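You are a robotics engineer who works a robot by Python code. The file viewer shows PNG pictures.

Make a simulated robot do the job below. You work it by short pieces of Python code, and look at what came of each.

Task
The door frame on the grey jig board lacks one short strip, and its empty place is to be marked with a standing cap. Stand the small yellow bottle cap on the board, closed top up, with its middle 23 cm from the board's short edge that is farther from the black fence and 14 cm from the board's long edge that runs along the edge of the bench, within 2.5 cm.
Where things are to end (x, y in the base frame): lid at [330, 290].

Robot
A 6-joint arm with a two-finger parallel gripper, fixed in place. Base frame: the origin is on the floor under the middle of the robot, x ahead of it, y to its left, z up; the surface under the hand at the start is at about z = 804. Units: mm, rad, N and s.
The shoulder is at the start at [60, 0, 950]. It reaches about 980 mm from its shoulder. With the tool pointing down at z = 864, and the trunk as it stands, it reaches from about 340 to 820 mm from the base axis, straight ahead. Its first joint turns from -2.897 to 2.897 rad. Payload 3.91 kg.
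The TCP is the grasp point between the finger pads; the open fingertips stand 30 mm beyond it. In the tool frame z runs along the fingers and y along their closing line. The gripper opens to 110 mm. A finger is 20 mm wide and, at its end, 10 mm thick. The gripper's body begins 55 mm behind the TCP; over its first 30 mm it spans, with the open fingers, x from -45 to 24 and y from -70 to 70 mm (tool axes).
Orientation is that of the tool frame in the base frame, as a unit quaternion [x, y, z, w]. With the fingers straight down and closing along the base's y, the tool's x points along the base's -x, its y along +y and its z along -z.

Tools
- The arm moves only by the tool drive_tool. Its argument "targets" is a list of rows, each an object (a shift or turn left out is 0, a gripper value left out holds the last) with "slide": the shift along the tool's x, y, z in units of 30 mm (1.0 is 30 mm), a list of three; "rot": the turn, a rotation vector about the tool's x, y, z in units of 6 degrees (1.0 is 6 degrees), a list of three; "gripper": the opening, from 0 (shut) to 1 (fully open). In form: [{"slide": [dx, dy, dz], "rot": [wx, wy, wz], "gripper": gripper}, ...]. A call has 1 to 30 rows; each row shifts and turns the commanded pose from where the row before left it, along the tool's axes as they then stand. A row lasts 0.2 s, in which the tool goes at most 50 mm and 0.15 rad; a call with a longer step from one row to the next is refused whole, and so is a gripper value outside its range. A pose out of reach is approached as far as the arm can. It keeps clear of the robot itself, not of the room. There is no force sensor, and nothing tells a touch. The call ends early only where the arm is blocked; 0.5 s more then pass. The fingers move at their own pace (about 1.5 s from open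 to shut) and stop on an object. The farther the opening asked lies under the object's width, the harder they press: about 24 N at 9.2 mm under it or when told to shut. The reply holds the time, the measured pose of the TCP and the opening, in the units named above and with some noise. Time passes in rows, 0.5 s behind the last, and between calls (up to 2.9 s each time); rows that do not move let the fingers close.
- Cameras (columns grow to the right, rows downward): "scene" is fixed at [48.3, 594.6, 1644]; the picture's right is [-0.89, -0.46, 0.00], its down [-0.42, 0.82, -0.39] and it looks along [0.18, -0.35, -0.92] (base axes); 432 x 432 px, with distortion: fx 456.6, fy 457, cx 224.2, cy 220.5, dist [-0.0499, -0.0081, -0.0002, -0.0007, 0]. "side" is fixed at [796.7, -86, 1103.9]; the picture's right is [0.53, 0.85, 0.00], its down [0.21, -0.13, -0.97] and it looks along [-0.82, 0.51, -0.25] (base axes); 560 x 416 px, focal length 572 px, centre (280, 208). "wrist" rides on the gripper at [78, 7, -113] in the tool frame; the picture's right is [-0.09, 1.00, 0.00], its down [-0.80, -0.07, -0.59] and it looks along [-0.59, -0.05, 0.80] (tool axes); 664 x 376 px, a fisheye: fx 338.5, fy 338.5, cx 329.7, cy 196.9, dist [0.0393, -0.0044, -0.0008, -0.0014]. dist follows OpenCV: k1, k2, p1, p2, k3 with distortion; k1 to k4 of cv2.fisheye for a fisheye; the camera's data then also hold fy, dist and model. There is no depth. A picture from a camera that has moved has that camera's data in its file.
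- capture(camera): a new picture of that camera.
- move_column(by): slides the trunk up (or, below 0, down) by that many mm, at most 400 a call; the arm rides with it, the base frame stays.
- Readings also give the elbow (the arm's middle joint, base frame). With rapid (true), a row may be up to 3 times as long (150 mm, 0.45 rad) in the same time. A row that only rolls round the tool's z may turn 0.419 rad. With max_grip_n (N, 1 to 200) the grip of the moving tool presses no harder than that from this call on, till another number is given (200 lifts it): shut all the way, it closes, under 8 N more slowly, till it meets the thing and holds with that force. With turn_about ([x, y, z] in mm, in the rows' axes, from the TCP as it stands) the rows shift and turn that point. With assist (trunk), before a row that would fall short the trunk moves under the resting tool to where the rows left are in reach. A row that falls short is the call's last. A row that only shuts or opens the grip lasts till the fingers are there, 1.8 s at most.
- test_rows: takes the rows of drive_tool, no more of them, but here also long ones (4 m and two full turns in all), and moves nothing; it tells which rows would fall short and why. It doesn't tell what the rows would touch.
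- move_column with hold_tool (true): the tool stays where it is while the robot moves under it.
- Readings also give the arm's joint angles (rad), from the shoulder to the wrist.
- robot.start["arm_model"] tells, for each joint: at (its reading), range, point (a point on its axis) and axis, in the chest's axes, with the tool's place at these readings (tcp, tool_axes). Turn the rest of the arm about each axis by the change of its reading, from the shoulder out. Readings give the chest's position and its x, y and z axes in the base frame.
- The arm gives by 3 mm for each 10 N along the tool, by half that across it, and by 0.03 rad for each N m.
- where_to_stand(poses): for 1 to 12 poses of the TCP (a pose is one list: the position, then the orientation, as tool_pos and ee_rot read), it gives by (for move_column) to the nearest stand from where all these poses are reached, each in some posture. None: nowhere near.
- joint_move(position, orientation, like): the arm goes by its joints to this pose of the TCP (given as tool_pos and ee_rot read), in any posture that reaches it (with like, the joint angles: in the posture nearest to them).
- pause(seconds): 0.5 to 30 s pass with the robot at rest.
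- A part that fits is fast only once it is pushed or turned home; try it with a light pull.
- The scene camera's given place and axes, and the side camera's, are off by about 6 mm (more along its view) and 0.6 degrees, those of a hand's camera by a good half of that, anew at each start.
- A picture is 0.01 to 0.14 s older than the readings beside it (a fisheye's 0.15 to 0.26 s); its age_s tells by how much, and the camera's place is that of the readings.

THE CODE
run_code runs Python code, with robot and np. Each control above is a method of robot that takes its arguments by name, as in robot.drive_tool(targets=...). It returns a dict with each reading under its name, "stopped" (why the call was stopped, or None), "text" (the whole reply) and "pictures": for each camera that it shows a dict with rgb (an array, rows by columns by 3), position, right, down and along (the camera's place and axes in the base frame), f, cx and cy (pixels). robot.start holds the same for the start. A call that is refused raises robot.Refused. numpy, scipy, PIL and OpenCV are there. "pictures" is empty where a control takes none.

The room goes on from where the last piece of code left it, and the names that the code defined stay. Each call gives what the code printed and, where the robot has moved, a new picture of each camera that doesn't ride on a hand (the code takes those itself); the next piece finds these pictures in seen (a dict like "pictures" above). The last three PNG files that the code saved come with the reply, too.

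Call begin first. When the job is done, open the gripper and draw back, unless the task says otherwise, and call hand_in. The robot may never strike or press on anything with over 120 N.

Request:
begin()

```text
The code runs in /workdir/runs/start0.
time: 0.0
tool_pos: [482.2, 271.8, 1049.2]
ee_rot: [0.0, 1.0, 0.0, 0.0]
gripper_width: 109.9
joint angles: [-0.572, 0.257, 0.0, 1.614, 0.0, 1.271, 0.572]
elbow: [173.7, 72.8, 1328.2]
trunk travel left (down, up): [-375.0, 235.0]
chest position: [-1.2, 1.2, 949.8]
chest axes: [[1.0, -0.0001, -0.0001], [0.0001, 1.0, -0.0001], [0.0001, 0.0001, 1.0]]
at 0 s; pictures: scene, side
```

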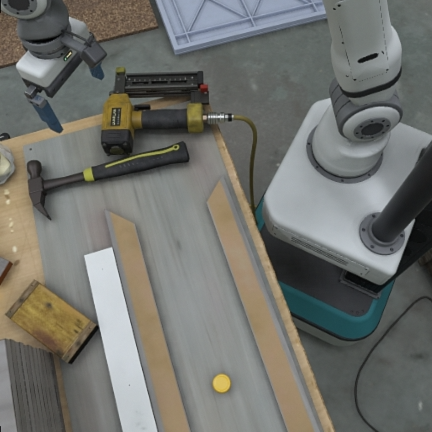

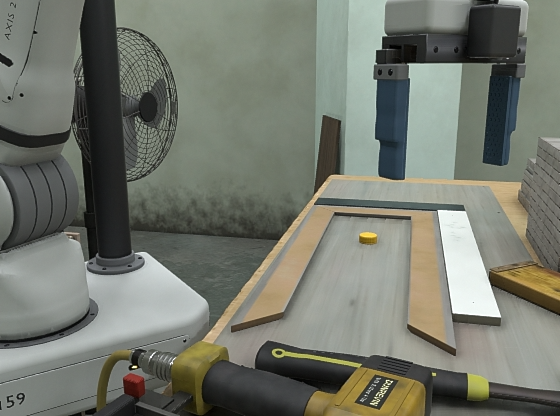

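```python
import cv2
from PIL import Image
print(robot.start.keys())
print(robot.start['text'])
print(robot.start['arm_model'])
for k,v in robot.start['pictures'].items():
    print(k,{a:b for a,b in v.items() if a!='rgb'})
r=robot.capture(camera='wrist')
print(r['text'])
w=r['pictures']['wrist']
print({a:b for a,b in w.items() if a!='rgb'})
def save(p,name,s=2):
    im=Image.fromarray(np.asarray(p['rgb']).astype(np.uint8))
    im.resize((im.width*s,im.height*s),Image.BICUBIC).save(name)
save(w,'w0.png',2)
save(robot.start['pictures']['scene'],'s0.png',3)
save(robot.start['pictures']['side'],'d0.png',2)
```

```text
dict_keys(['stopped', 'text', 'time', 'tool_pos', 'ee_rot', 'gripper_width', 'joint angles', 'elbow', 'trunk travel left (down, up)', 'chest position', 'chest axes', 'pictures', 'arm_model'])
time: 0.0
tool_pos: [482.2, 271.8, 1049.2]
ee_rot: [0.0, 1.0, 0.0, 0.0]
gripper_width: 109.9
joint angles: [-0.572, 0.257, 0.0, 1.614, 0.0, 1.271, 0.572]
elbow: [173.7, 72.8, 1328.2]
trunk travel left (down, up): [-375.0, 235.0]
chest position: [-1.2, 1.2, 949.8]
chest axes: [[1.0, -0.0001, -0.0001], [0.0001, 1.0, -0.0001], [0.0001, 0.0001, 1.0]]
{'at': [-0.57299, 0.25639, 0.0, 1.61495, 0.0, 1.27043, 0.57317], 'range': [[-2.86234, 2.86234], [-1.46608, 2.05949], [0.0, 0.0], [0.03491, 2.56563], [-2.86234, 2.86234], [-2.00713, 2.00713], [-3.00197, 3.00197]], 'point': [[59.9, 0.0, -159.8], [59.9, -0.1, 0.2], [85.5, 16.4, 116.2], [175.8, 74.7, 377.5], [280.2, 142.1, 378.6], [482.2, 272.4, 304.1], [482.2, 272.4, 234.1]], 'axis': [[0.0001, 0.0001, -1.0], [-0.5422, 0.8403, 0.0], [0.0, 0.0, 0.0], [-0.5422, 0.8403, 0.0], [0.8026, 0.5179, -0.2959], [-0.5422, 0.8402, -0.0001], [0.0001, 0.0, -1.0]], 'slides': [False, False, False, False, False, False, False], 'tcp': [482.2, 272.4, 99.1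], 'tool_axes': [[-1.0, 0.0, -0.0001], [0.0, 1.0, 0.0], [0.0001, 0.0, -1.0]]}
scene {'position': array([  48.3,  594.6, 1644. ]), 'right': array([-0.8895, -0.457 ,  0.    ]), 'down': array([-0.4204,  0.8181, -0.3924]), 'along': array([ 0.1793, -0.349 , -0.9198]), 'f': 456.6, 'cx': 224.2, 'cy': 220.5, 'fy': 457.0, 'dist': array([-0.0499, -0.0081, -0.0002, -0.0007,  0.    ]), 'model': 'radial', 'age_s': 0.133}
wrist {'position': array([ 404.6,  278.8, 1162.1]), 'right': array([0.0902, 0.9959, 0.0025]), 'down': array([ 0.801 , -0.0741,  0.5941]), 'along': array([ 0.5919, -0.0515, -0.8044]), 'f': 338.5, 'cx': 329.7, 'cy': 196.9, 'fy': 338.5, 'dist': array([ 0.0393, -0.0044, -0.0008, -0.0014]), 'model': 'fisheye', 'age_s': 0.189}
side {'position': array([ 796.7,  -86. , 1103.9]), 'right': array([0.5312, 0.8472, 0.    ]), 'down': array([ 0.2084, -0.1307, -0.9693]), 'along': array([-0.8212,  0.5149, -0.246 ]), 'f': 571.5, 'cx': 280.0, 'cy': 208.0, 'age_s': 0.125}
taken
{'position': array([ 404.6,  278.8, 1162.1]), 'right': array([0.0902, 0.9959, 0.0025]), 'down': array([ 0.801 , -0.0741,  0.5941]), 'along': array([ 0.5919, -0.0515, -0.8044]), 'f': 338.5, 'cx': 329.7, 'cy': 196.9, 'fy': 338.5, 'dist': array([ 0.0393, -0.0044, -0.0008, -0.0014]), 'model': 'fisheye', 'age_s': 0.189}
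at 0 s; pictures: w0.png, s0.png, d0.png
```

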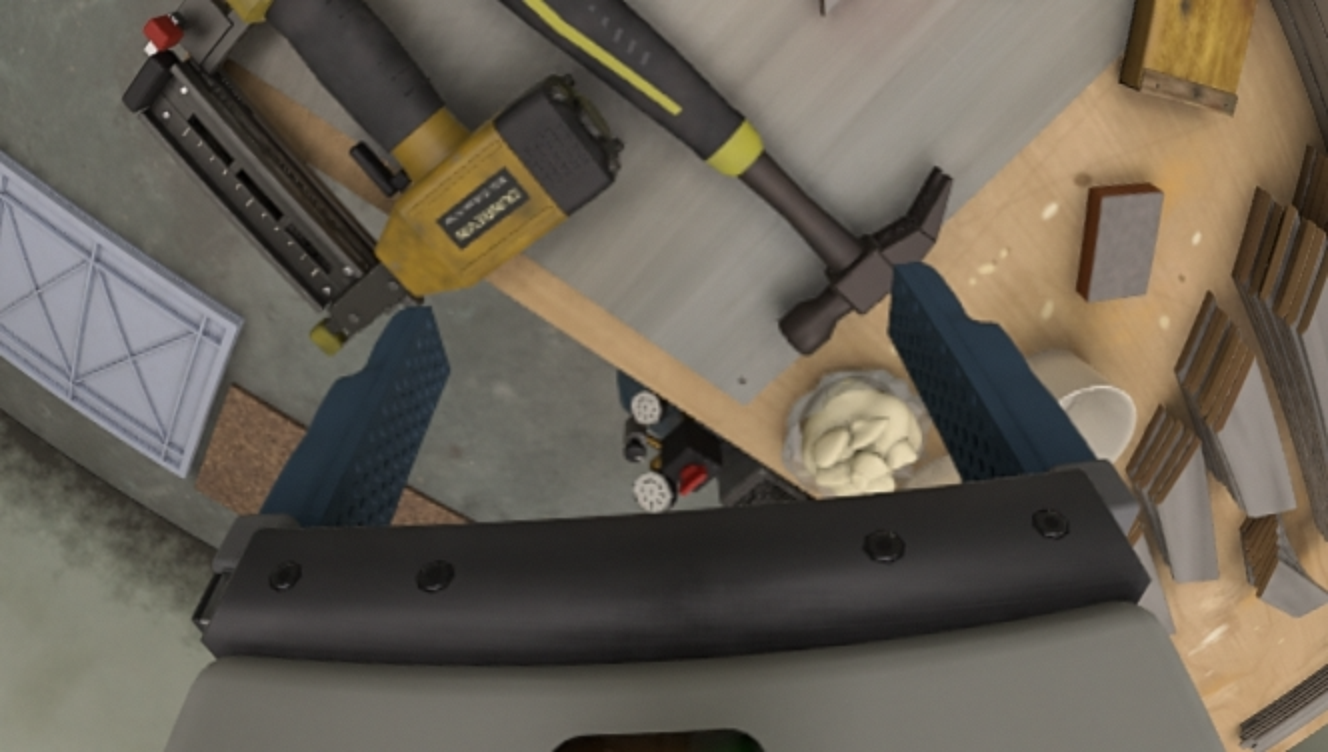

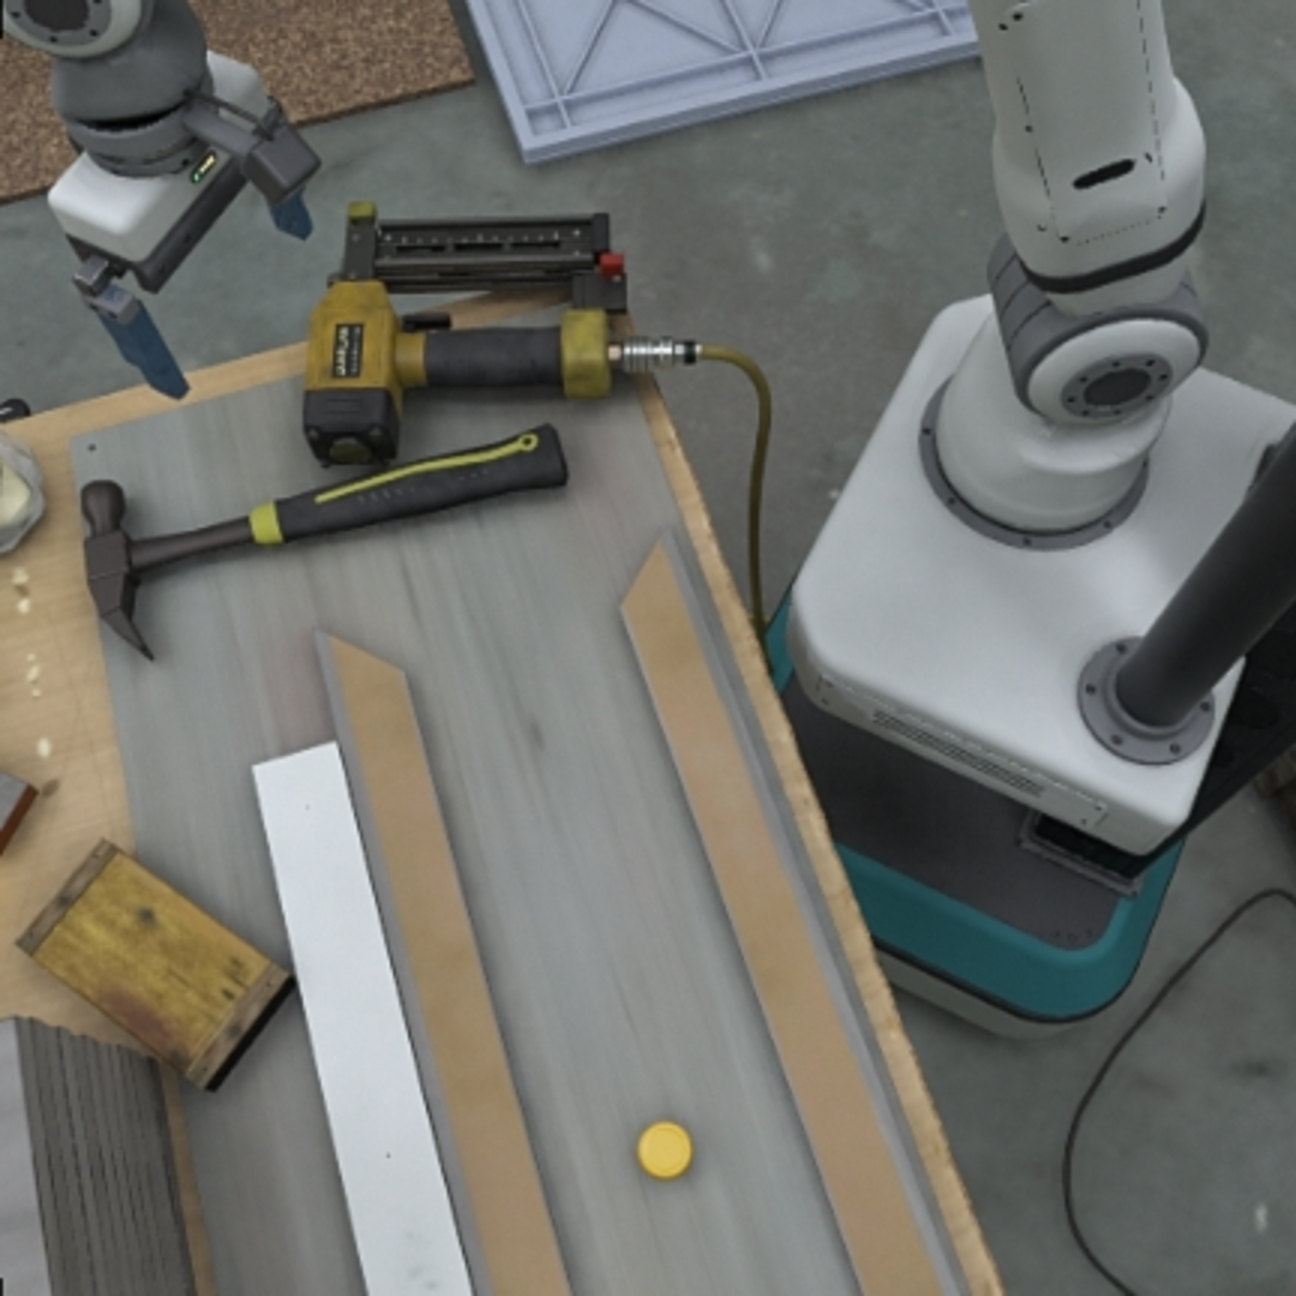

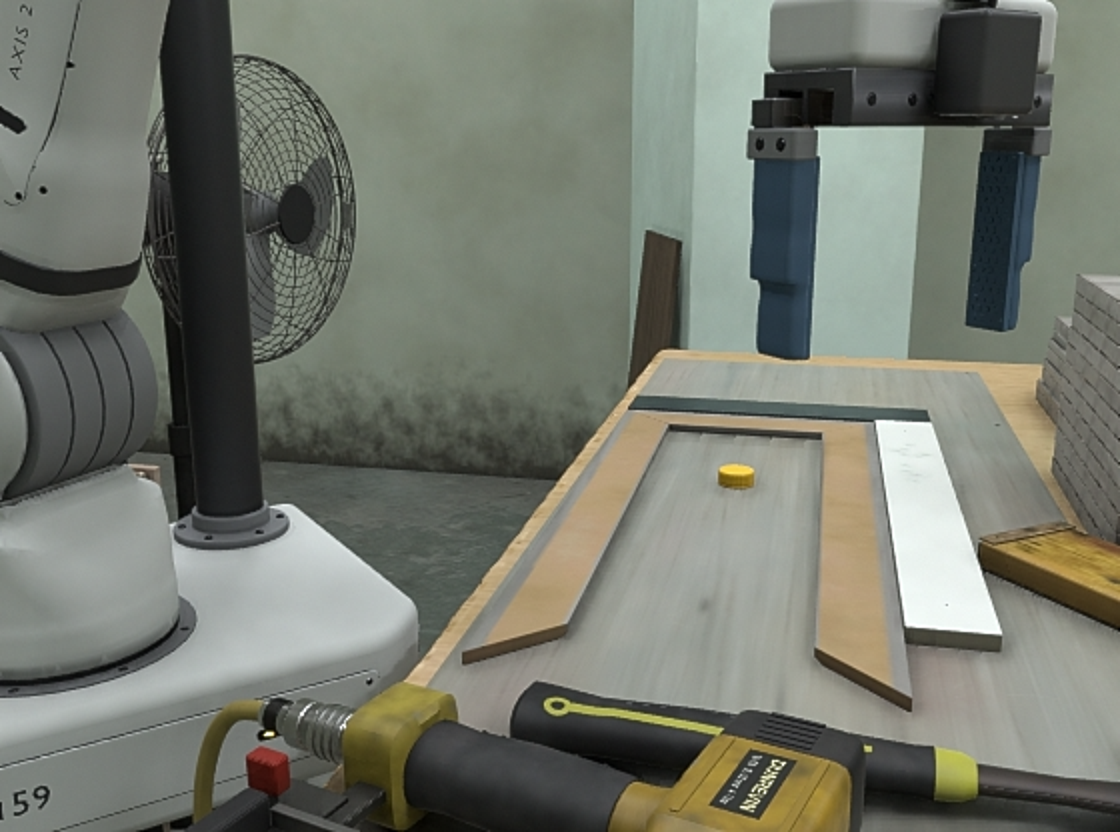

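```python
from scipy.spatial.transform import Rotation as Rot
def ray(p,u,v):
    K=np.array([[p['f'],0,p['cx']],[0,p.get('fy',p['f']),p['cy']],[0,0,1.]])
    pt=np.array([[[u,v]]],float)
    m=p.get('model')
    if m=='fisheye':
        x,y=cv2.fisheye.undistortPoints(pt,K,np.array(p['dist'],float)).ravel()
    elif m=='radial':
        x,y=cv2.undistortPoints(pt,K,np.array(p['dist'],float)).ravel()
    else:
        x,y=(u-p['cx'])/p['f'],(v-p['cy'])/p['f']
    d=np.array(p['right'])*x+np.array(p['down'])*y+np.array(p['along'])
    return np.array(p['position'],float),d/np.linalg.norm(d)
def onz(p,u,v,z):
    o,d=ray(p,u,v); return o+d*(z-o[2])/d[2]
def proj(p,P):
    P=np.atleast_2d(np.array(P,float))-np.array(p['position'])
    c=np.stack([P@np.array(p['right']),P@np.array(p['down']),P@np.array(p['along'])],1)
    K=np.array([[p['f'],0,p['cx']],[0,p.get('fy',p['f']),p['cy']],[0,0,1.]])
    m=p.get('model')
    if m=='fisheye':
        return cv2.fisheye.projectPoints(c.reshape(-1,1,3),np.zeros(3),np.zeros(3),K,np.array(p['dist'],float))[0].reshape(-1,2)
    return cv2.projectPoints(c.reshape(-1,1,3),np.zeros(3),np.zeros(3),K,np.array(p.get('dist',np.zeros(5)),float))[0].reshape(-1,2)
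def tri(*obs):
    A=np.zeros((3,3));b=np.zeros(3);rs=[]
    for p,u,v in obs:
        o,d=ray(p,u,v);M=np.eye(3)-np.outer(d,d);A+=M;b+=M@o;rs.append((o,M))
    X=np.linalg.solve(A,b)
    return X,[np.linalg.norm(M@(X-o)) for o,M in rs]
S=robot.start['pictures']['scene'];D=robot.start['pictures']['side'];W0=w
f3=lambda x:(x+.5)/3-.5
f2=lambda x:(x+.5)/2-.5
print('cap top',tri((S,f3(665),f3(1149)),(D,f2(736),f2(469))))
print('strip tip',tri((S,f3(318),f3(629)),(D,f2(911),f2(696))))
print('strip tip2',tri((S,f3(666),f3(535)),(D,f2(463),f2(653))))
print('white corner',tri((S,f3(253),f3(767)),(D,f2(1002),f2(636))))
print('corner', tri((S,f3(71),f3(437)),(W0,f2(748),f2(405))))
print('hole', tri((S,f3(92),f3(447)),(W0,f2(742),f2(381))))
for name,pts in dict(short=[(71,437),(190,403),(300,378)],long=[(640,400),(680,500),(800,830),(975,1290)],far=[(100,630),(135,840)]).items():
    print(name,[onz(S,f3(u),f3(v),804).round(1) for u,v in pts])
print([onz(W0,f2(u),f2(v),804).round(1) for u,v in [(748,405),(530,258),(1120,60),(225,62)]])
```

```text
cap top (array([ 73.60803377, 550.45417068, 815.39933057]), [np.float64(2.6936617597600905), np.float64(2.69366175976007)])
strip tip (array([431.29997585, 364.56947772, 812.28115815]), [np.float64(2.3847088933014873), np.float64(2.3847088933015184)])
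strip tip2 (array([257.31906983, 191.01924706, 808.97016099]), [np.float64(4.43786843223785), np.float64(4.437868432237727)])
white corner (array([412.8990001 , 465.22365247, 814.64404727]), [np.float64(4.0487578860158715), np.float64(4.048757886015817)])
corner (array([688.95744235, 314.61953106, 795.16722434]), [np.float64(0.22375445582708836), np.float64(0.22375445582703102)])
hole (array([675.48573492, 311.66096908, 786.25920911]), [np.float64(0.3430173455356656), np.float64(0.343017345535744)])
short [array([682. , 317.6, 804. ]), array([620.8, 254.1, 804. ]), array([560.5, 199.2, 804. ])]
long [array([328.6, 102.6, 804. ]), array([264.7, 163.5, 804. ]), array([ 87.9, 341.9, 804. ]), array([-115.3,  540.3,  804. ])]
far [array([569.5, 432.6, 804. ]), array([460.9, 541.8, 804. ])]
[array([682.4, 313.8, 804. ]), array([562.6, 189.3, 804. ]), array([454.8, 540.3, 804. ]), array([413.1,  32.4, 804. ])]
at 0 s; pictures: none, as the robot has not moved
```

```python
state={'pos':np.array(robot.start['tool_pos'],float),'q':np.array(robot.start['ee_rot'],float),'g':1.0}
def Ryaw(deg): return Rot.from_euler('z',deg,degrees=True)*Rot.from_quat([0,1,0,0])
def upd(r):
    state['pos']=np.array(r['tool_pos'],float);state['q']=np.array(r['ee_rot'],float);state['r']=r
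def rows_to(P,R,step=30,rstep=0.1,g=None):
    p0=state['pos'];R0=Rot.from_quat(state['q'])
    P=np.array(P,float);dv=(R0.inv()*R).as_rotvec()
    n=int(max(1,np.ceil(np.linalg.norm(P-p0)/step),np.ceil(np.linalg.norm(dv)/rstep)))
    rows=[];Rc=R0
    for i in range(n):
        row={'slide':(Rc.inv().apply((P-p0)/n)/30).tolist(),'rot':(dv/n/np.radians(6)).tolist()}
        if g is not None: row['gripper']=g
        rows.append(row);Rc=Rc*Rot.from_rotvec(dv/n)
    return rows
def go(P,R,step=30,rstep=0.1,g=None,**kw):
    rows=rows_to(P,R,step,rstep,g)
    assert len(rows)<=30,len(rows)
    r=robot.drive_tool(targets=rows,**kw);upd(r)
    print('stopped',r['stopped'],'pos',r['tool_pos'],'q',r['ee_rot'],'w',r['gripper_width'],'ang err',np.degrees((Rot.from_quat(state['q']).inv()*R).magnitude()).round(2))
    return r
def wrist(name=None,s=2):
    p=robot.capture(camera='wrist')['pictures']['wrist']
    if name: save(p,name,s)
    return p
RY=Ryaw(45.4)
print(robot.test_rows(targets=rows_to([350,310,1030],RY))['text'])
r=go([350,310,1030],RY)
robot.pause(seconds=0.5)
W1=wrist('w1.png')
print(r['text'])
```

```text
every row is in reach
stopped None pos [349.0, 309.9, 1029.1] q [-0.387, 0.922, -0.002, 0.002] w 109.9 ang err 0.35
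time: 2.1
tool_pos: [349.0, 309.9, 1029.1]
ee_rot: [-0.387, 0.922, -0.002, 0.002]
gripper_width: 109.9
joint angles: [-0.82, 0.079, 0.0, 1.897, -0.003, 1.164, 0.028]
elbow: [108.6, 51.5, 1346.0]
joints allow a turn about the tool's z of: [2.967, -2.967]
trunk travel left (down, up): [-375.0, 235.0]
chest position: [-1.1, 1.1, 949.8]
chest axes: [[1.0, 0.0, -0.0003], [0.0, 1.0, 0.0], [0.0003, 0.0, 1.0]]
at 3 s; pictures: scene, side, w1.png
```

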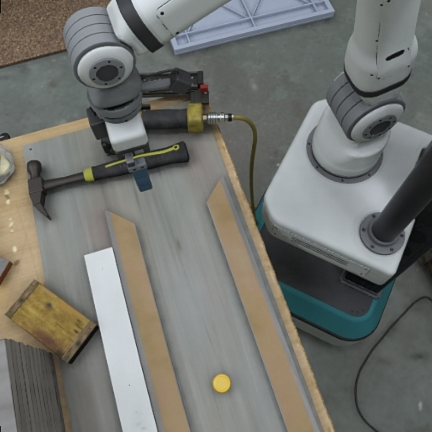

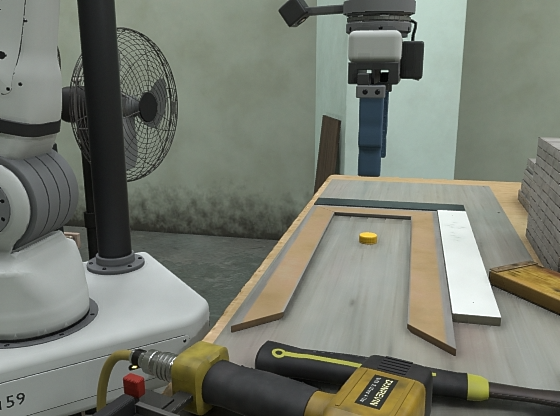

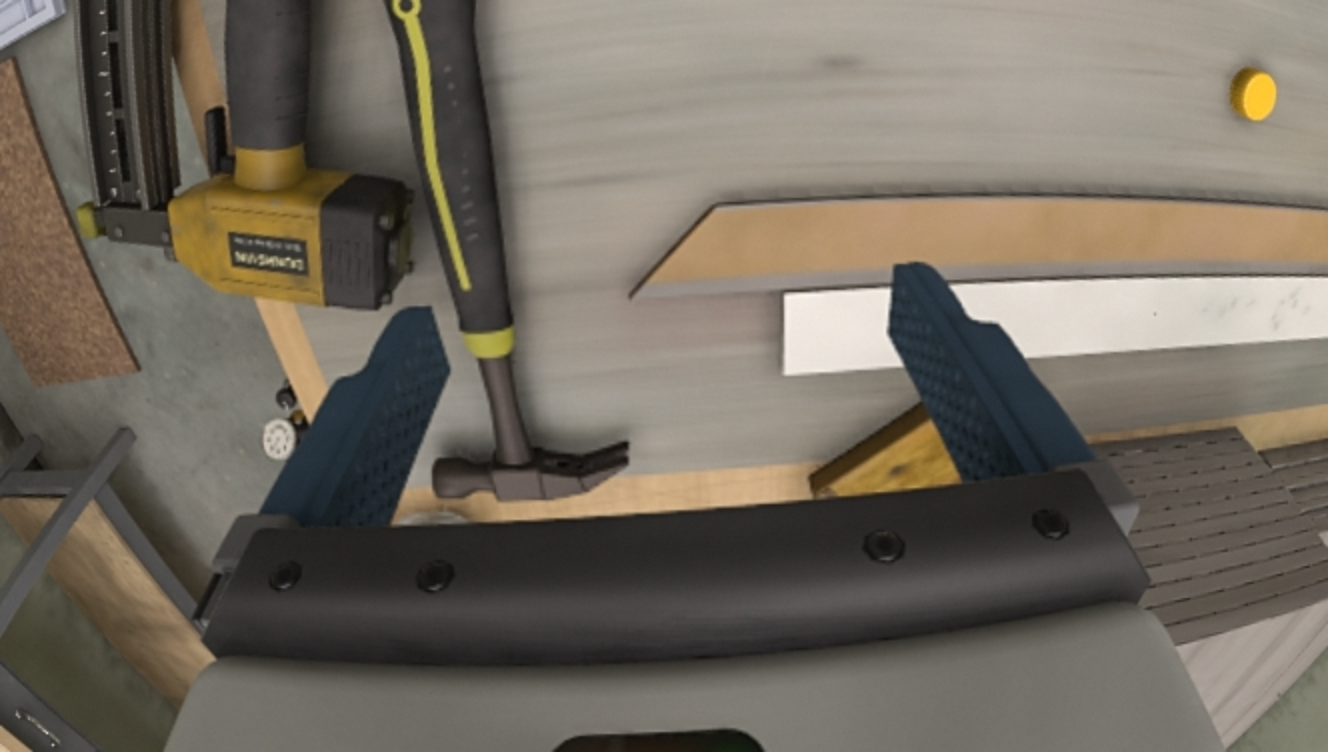

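```python
r=go([74,550,1000],RY)
robot.pause(seconds=0.5)
W2=wrist('w2.png')
r=go([74,550,910],RY,step=20,g=0.65)
robot.pause(seconds=0.5)
W3=wrist('w3.png')
print(r['text'])
```

```text
stopped None pos [75.4, 551.7, 1001.8] q [-0.385, 0.923, 0.0, -0.003] w 109.9 ang err 0.36
stopped None pos [73.8, 548.4, 908.0] q [-0.385, 0.923, 0.001, 0.001] w 71.9 ang err 0.2
time: 7.7
tool_pos: [73.8, 548.4, 908.0]
ee_rot: [-0.385, 0.923, 0.001, 0.001]
gripper_width: 71.9
joint angles: [-1.546, 0.482, 0.0, 1.674, -0.002, 0.983, 0.756]
elbow: [63.2, 216.7, 1286.0]
joints allow a turn about the tool's z of: [2.269, -3.665]
trunk travel left (down, up): [-375.0, 235.0]
chest position: [-1.3, 1.0, 949.9]
chest axes: [[1.0, 0.0, 0.0], [0.0, 1.0, 0.0001], [0.0, -0.0001, 1.0]]
at 8 s; pictures: scene, side, w2.png, w3.png
```

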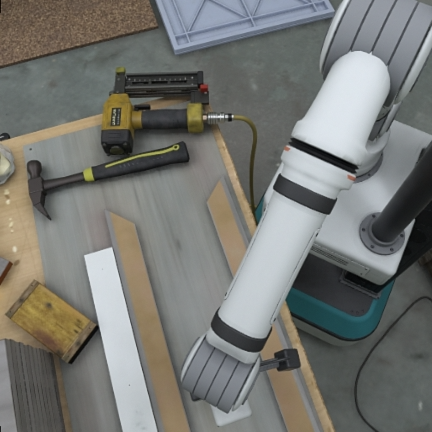

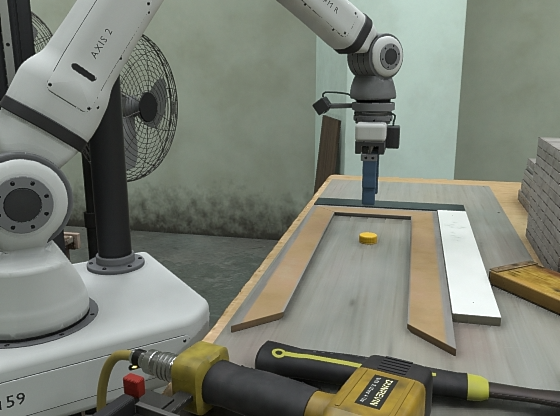

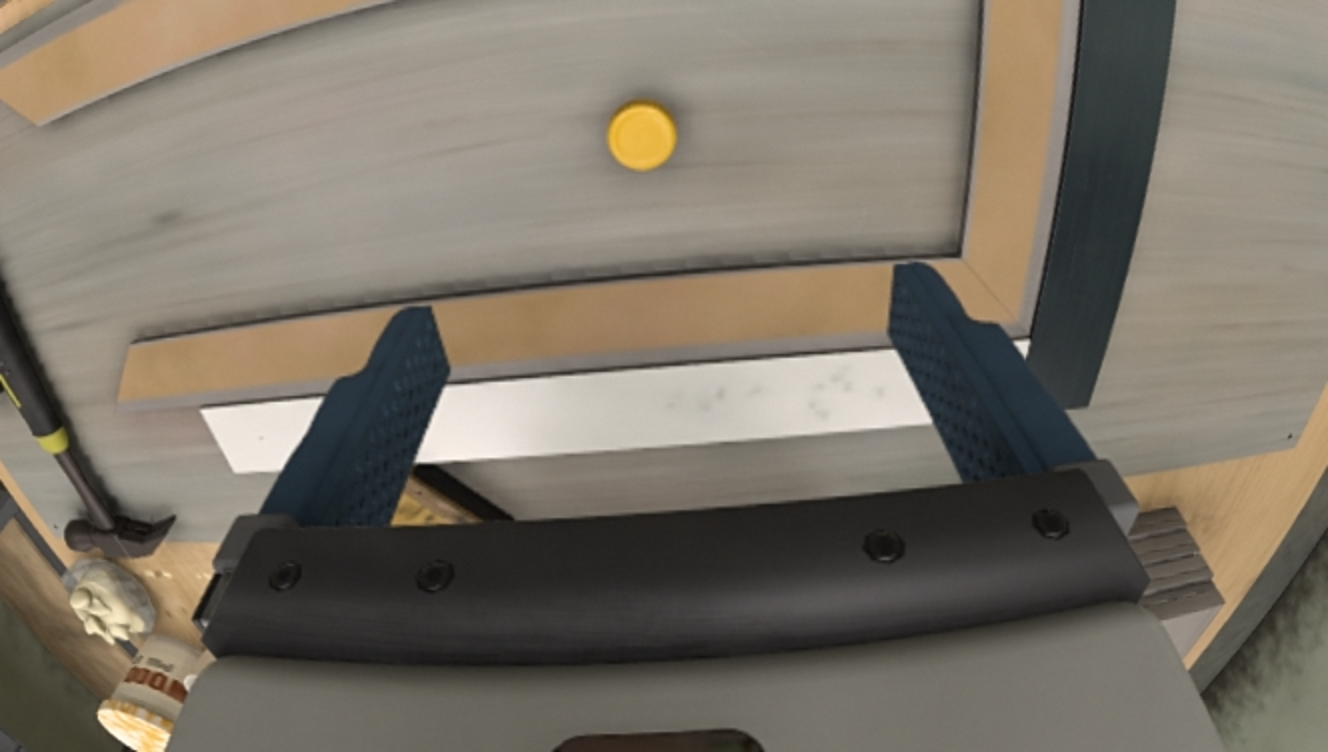

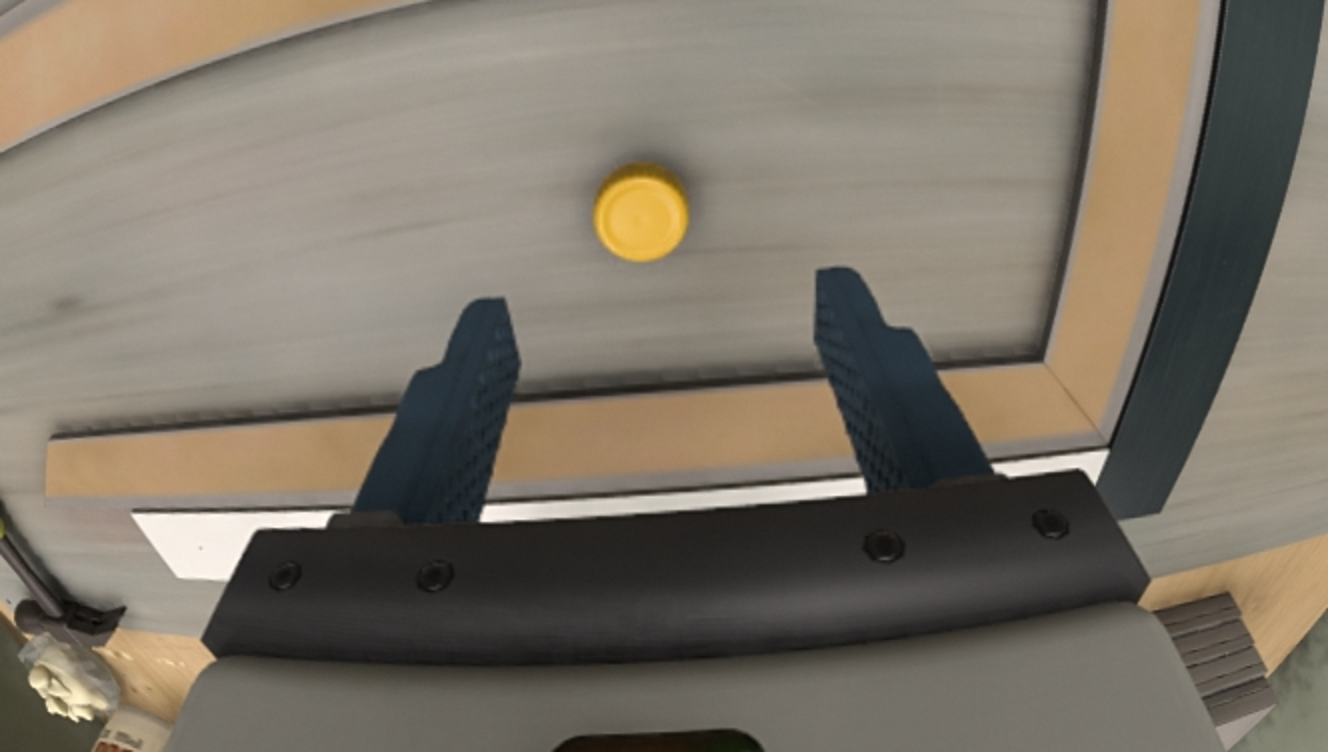

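```python
def crop(p,u,v,h,s):
    im=Image.fromarray(np.asarray(p['rgb']).astype(np.uint8)).crop((u-h,v-h,u+h,v+h))
    return im.resize((2*h*s,2*h*s),Image.BICUBIC)
ims=[crop(W1,626,47,32,7),crop(W2,321,67,32,7),crop(W3,320,106,32,7),crop(D,368,238,16,14)]
o=Image.new('RGB',(448*2,448*2))
for i,im in enumerate(ims): o.paste(im,((i%2)*448,(i//2)*448))
o.save('crops.png')
print('cap top',tri((W1,f2(1259),f2(95)),(W2,f2(642),f2(137)),(W3,f2(641),f2(218))))
print('knot',tri((W1,f2(838),f2(63)),(W2,f2(165),f2(217)),(W3,f2(65),f2(303)),(S,f3(535),f3(735)),(D,f2(705),f2(606))))
print('knot w',tri((W1,f2(838),f2(63)),(W2,f2(165),f2(217)),(W3,f2(65),f2(303))))
print('white',tri((W1,f2(783),f2(375)),(W2,f2(235),f2(473)),(W3,f2(179),f2(578))))
print('white dot',tri((W1,f2(1155),f2(313)),(S,f3(388),f3(1155))))
print('white dot2',tri((W2,f2(261),f2(438)),(W3,f2(200),f2(547)),(S,f3(307),f3(806)),(D,f2(947),f2(604))))
print('tip',tri((W1,f2(631),f2(297)),(W2,f2(117),f2(408)),(W3,f2(46),f2(497))))
print('inner corner',tri((W2,f2(962),f2(258)),(W3,f2(1045),f2(362)),(D,f2(822),f2(434))))
for z in (812,816,820):
    a=onz(W3,f2(594),f2(218),z);b=onz(W3,f2(689),f2(214),z);print(z,np.linalg.norm(a-b),onz(W3,f2(641),f2(218),z),onz(W2,f2(642),f2(137),z))
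# finger tips as a check of the hand camera
Rt=Rot.from_quat(state['q'])
for x in (-10,10):
  for y in (-36,36):
    print(x,y,proj(W3,state['pos']+Rt.apply([x,y,30]))*2+.5)
```

```text
cap top (array([ 79.8749329 , 544.84389532, 814.40146265]), [np.float64(2.812205894842506), np.float64(1.8227241763607112), np.float64(2.5227657164113224)])
knot (array([270.54332976, 357.3800488 , 806.4212914 ]), [np.float64(1.811360794186943), np.float64(3.63462533307591), np.float64(1.642459634686334), np.float64(6.1999119243711815), np.float64(3.511777656179804)])
knot w (array([271.97698985, 356.17020543, 807.71228918]), [np.float64(1.4283858624358874), np.float64(1.38381452184864), np.float64(1.7387509427282701)])
white (array([416.79991751, 462.03715912, 819.88384658]), [np.float64(2.9522040411259183), np.float64(1.7610496933226303), np.float64(2.4945436029214165)])
white dot (array([215.15038086, 628.26994496, 806.6135988 ]), [np.float64(1.9208651220651967), np.float64(1.9208651220650823)])
white dot2 (array([369.00636443, 469.69159892, 819.54407832]), [np.float64(3.0955211320109375), np.float64(1.2705371699990262), np.float64(4.545341081472858), np.float64(4.827124752607948)])
tip (array([435.99467815, 361.06185863, 814.03516012]), [np.float64(0.6021958315342253), np.float64(1.6406812337049805), np.float64(1.1531830096869116)])
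inner corner (array([ 17.35823923, 706.79183436, 813.02235846]), [np.float64(1.6527697710049452), np.float64(2.167185259699569), np.float64(1.921675620621008)])
812 31.420081072398236 [ 80.63208442 547.9965015  812.        ] [ 82.2207263  544.95337615 812.        ]
816 30.82302490000108 [ 79.33931322 547.05024969 816.        ] [ 81.37447703 544.35891472 816.        ]
820 30.225968727604005 [ 78.04654202 546.10399788 820.        ] [ 80.52822775 543.76445329 820.        ]
-10 -36 [[518.03324892 346.80840065]]
-10 36 [[800.73508816 325.47096668]]
10 -36 [[501.79250895 277.41686516]]
10 36 [[802.44611919 253.05095134]]
at 8 s; pictures: crops.png
```

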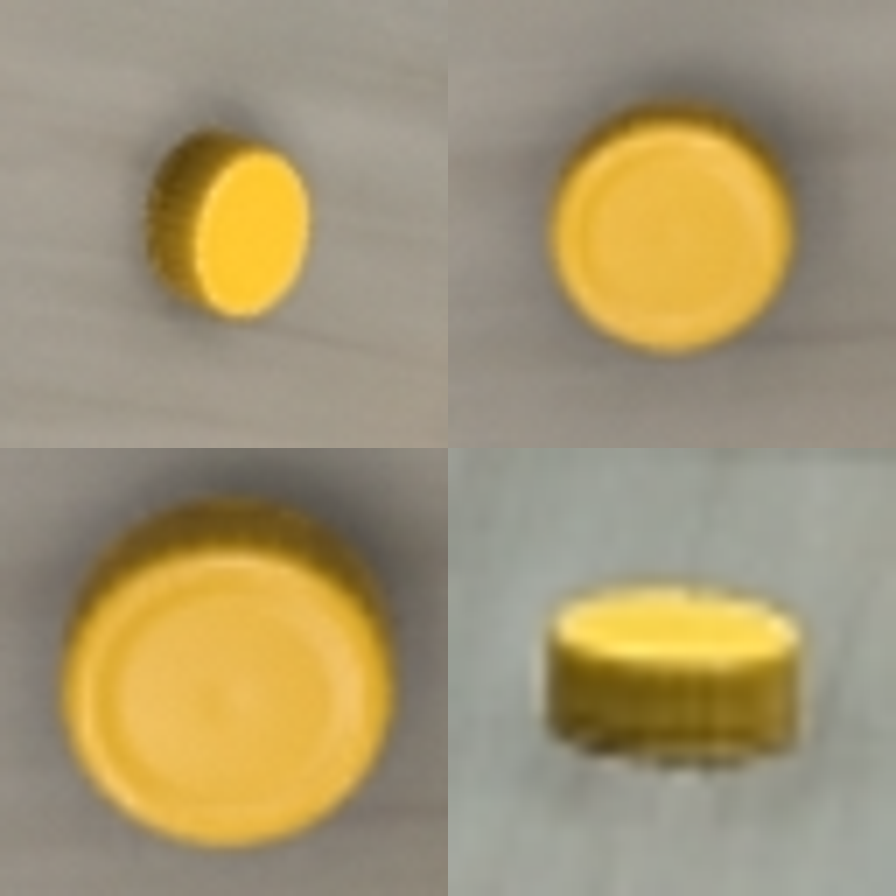

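```python
r=go([79,546,858],RY,step=10,g=0.55)
r=robot.pause(seconds=0.5);upd(r);print(r['tool_pos'],r['gripper_width'])
W4=wrist('w4.png')
D4=robot.capture(camera='side')['pictures']['side']
crop(D4,368,215,50,9).save('d4.png')
Rt=Rot.from_quat(state['q']);hw=r['gripper_width']/2
for x in (-10,10):
  for y in (-hw,hw):
    P=state['pos']+Rt.apply([x,y,30])
    print(x,y,proj(W4,P)*2+.5,(proj(D4,P)+.5-[318,165])*9)
```

```text
stopped None pos [78.1, 547.6, 860.1] q [-0.385, 0.923, 0.001, 0.0] w 60.8 ang err 0.16
[78.0, 547.6, 860.4] 60.8
-10 -30.4 [[549.89552949 341.35422126]] [[516.49873644 609.32184589]]
-10 30.4 [[792.19918104 322.91864426]] [[535.57072535 522.3045971 ]]
10 -30.4 [[535.27737956 270.25619152]] [[407.83073013 602.84943763]]
10 30.4 [[793.18654115 249.47890477]] [[432.98023754 516.56351714]]
at 10 s; pictures: scene, side, w4.png, d4.png
```

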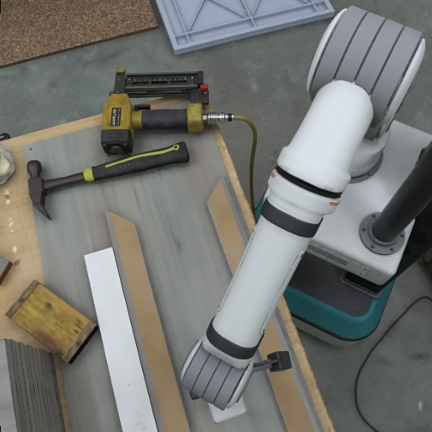

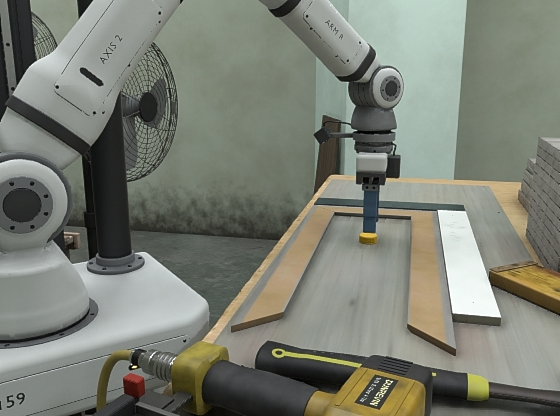

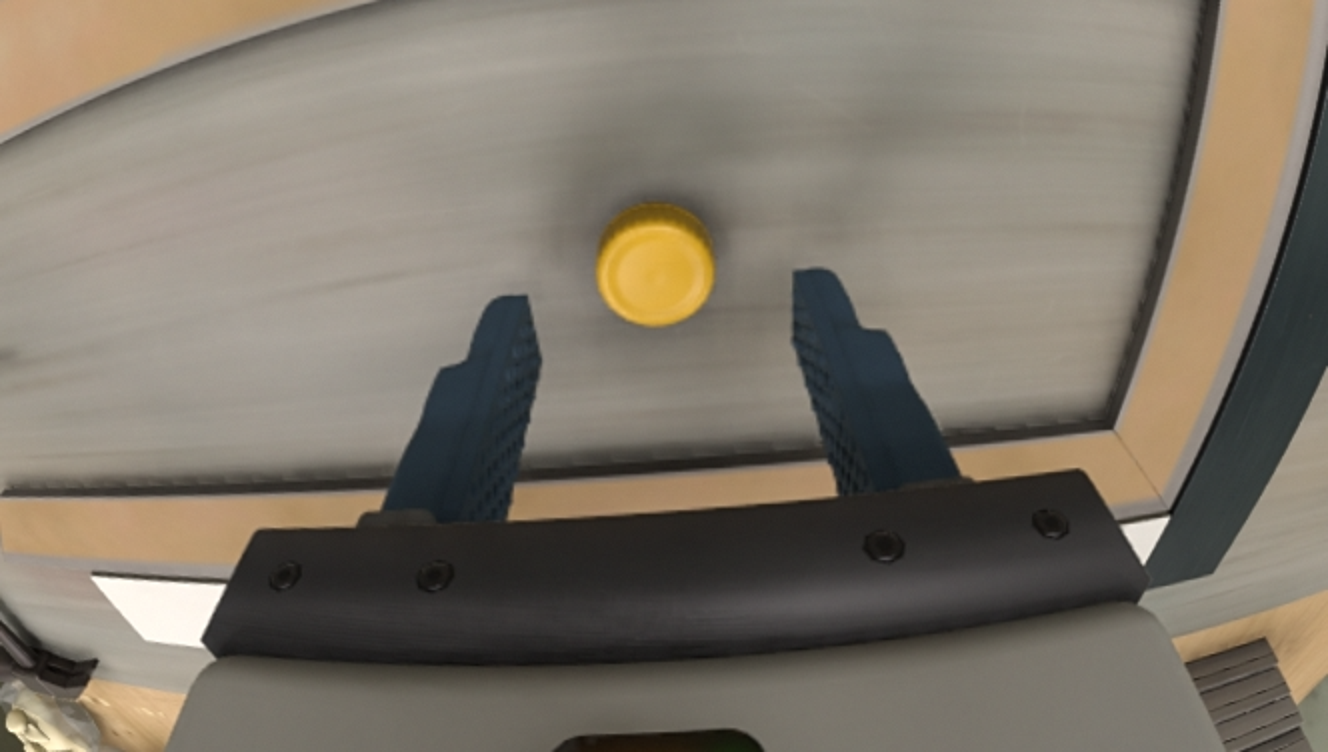

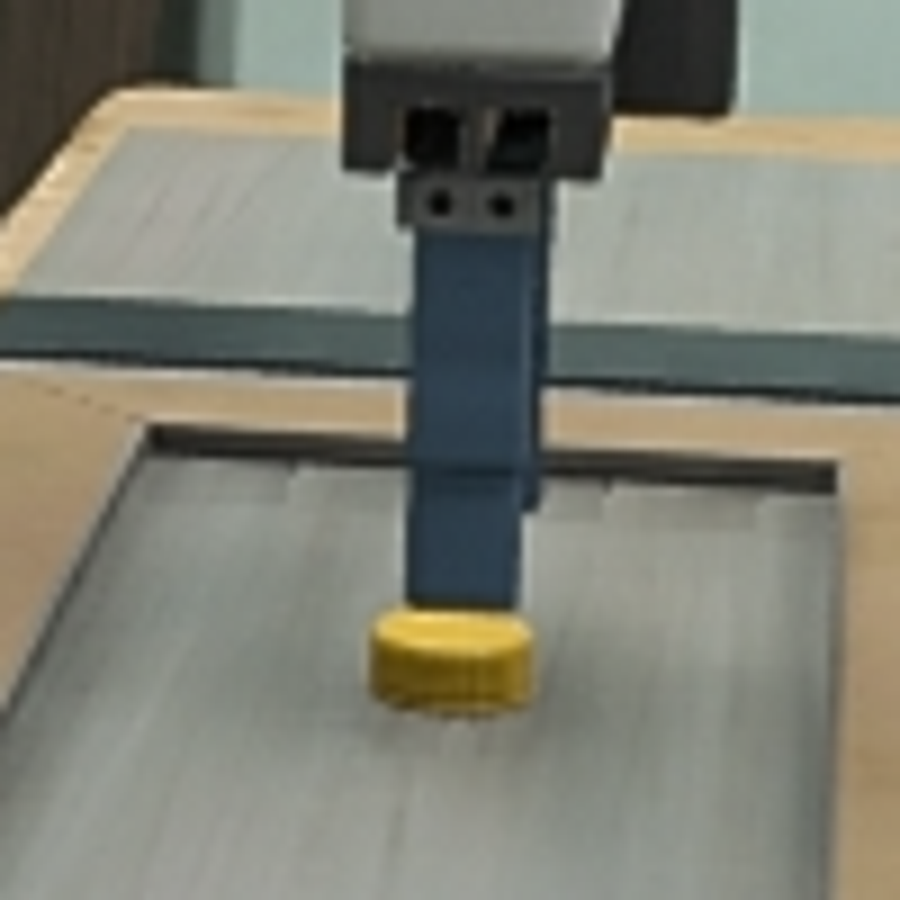

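```python
r=go([76.6,544.3,848],RY,step=5)
r=go([76.6,544.3,837.5],RY,step=4)
r=robot.pause(seconds=0.5);upd(r);print(r['tool_pos'],r['gripper_width'])
W5=wrist('w5.png')
D5=robot.capture(camera='side')['pictures']['side']
crop(D5,368,215,50,9).save('d5.png')
```

```text
stopped None pos [78.2, 543.2, 847.9] q [-0.385, 0.923, 0.0, 0.001] w 60.8 ang err 0.16
stopped None pos [75.2, 545.7, 837.7] q [-0.389, 0.921, 0.0, -0.004] w 60.8 ang err 0.61
[75.4, 545.6, 837.7] 60.8
at 13 s; pictures: scene, side, w5.png, d5.png
```

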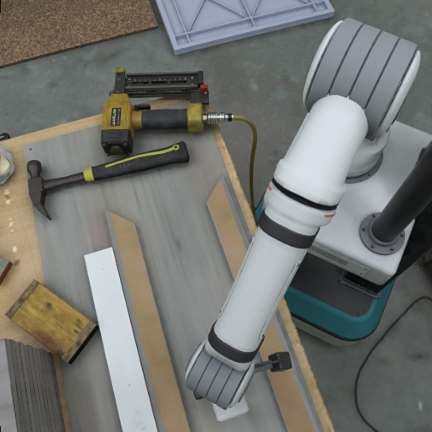

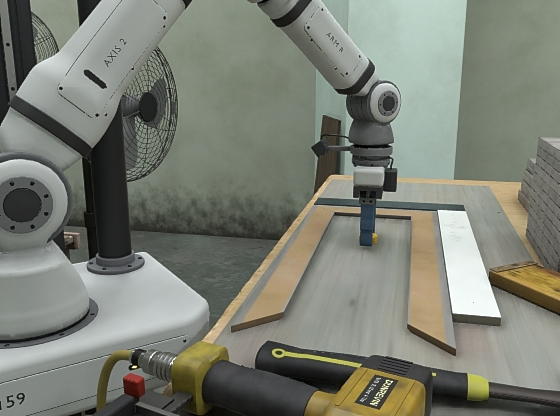

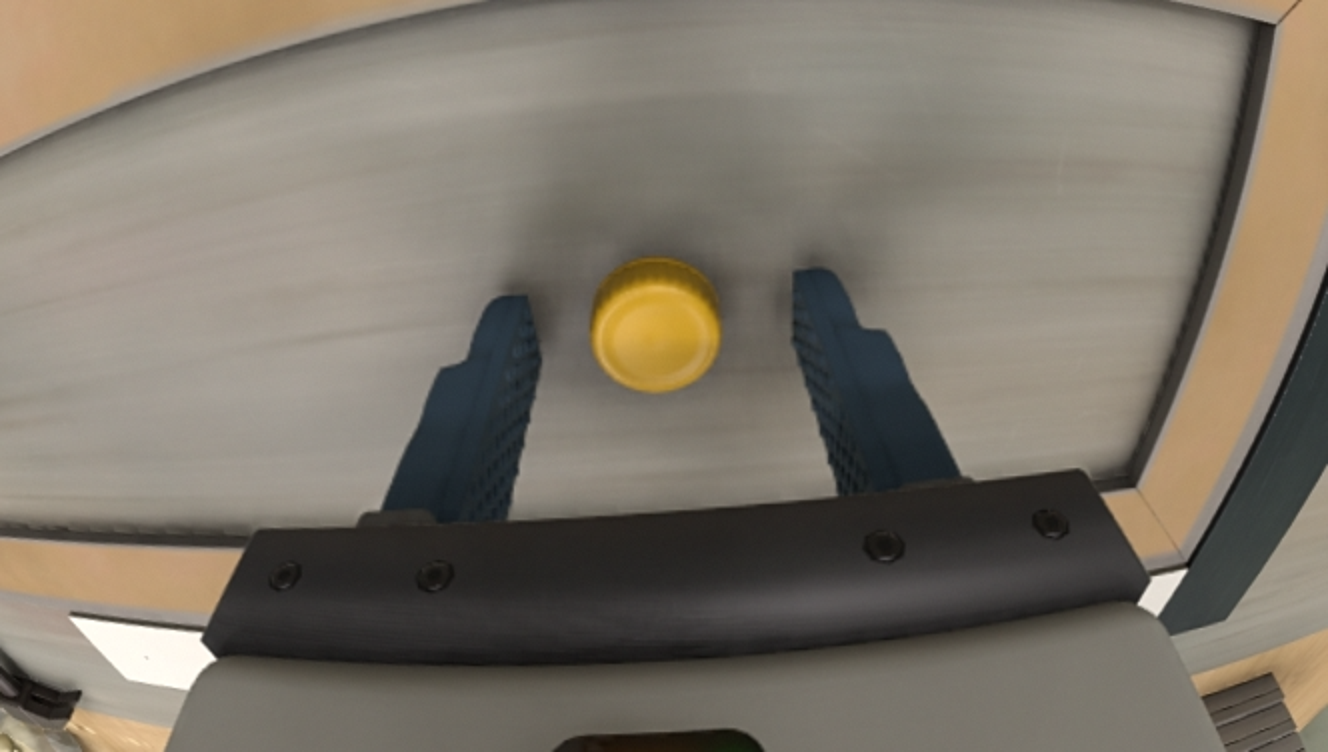

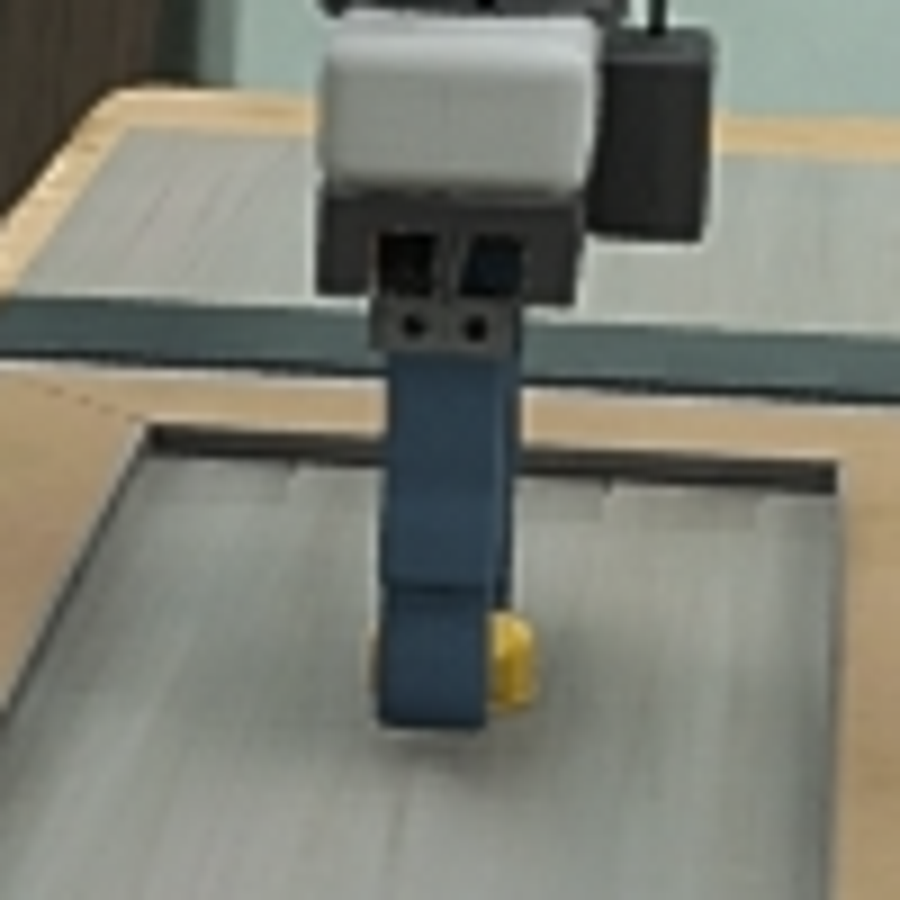

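```python
Z={'slide':[0,0,0],'rot':[0,0,0]}
r=robot.drive_tool(targets=[{'slide':[0,-1.5/30,0],'rot':[0,0,0]},Z]);upd(r);print(r['tool_pos'])
r=robot.drive_tool(targets=[dict(Z,gripper=0.0)]+[Z]*4,max_grip_n=14);upd(r)
print(r['stopped'],r['tool_pos'],r['gripper_width'])
zgrip=r['tool_pos'][2]
W6=wrist('w6.png')
r=robot.drive_tool(targets=[{'slide':[0,0,-0.2]}]*2+[{'slide':[0,0,-0.4]}]*3);upd(r)
print(r['stopped'],r['tool_pos'],r['gripper_width'])
W7=wrist('w7.png')
D7=robot.capture(camera='side')['pictures']['side']
crop(D7,368,215,50,9).save('d7.png')
```

```text
[78.3, 544.1, 838.2]
None [78.2, 544.4, 838.5] 31.0
None [77.9, 544.3, 887.2] 31.0
at 17 s; pictures: scene, side, w6.png, w7.png, d7.png
```

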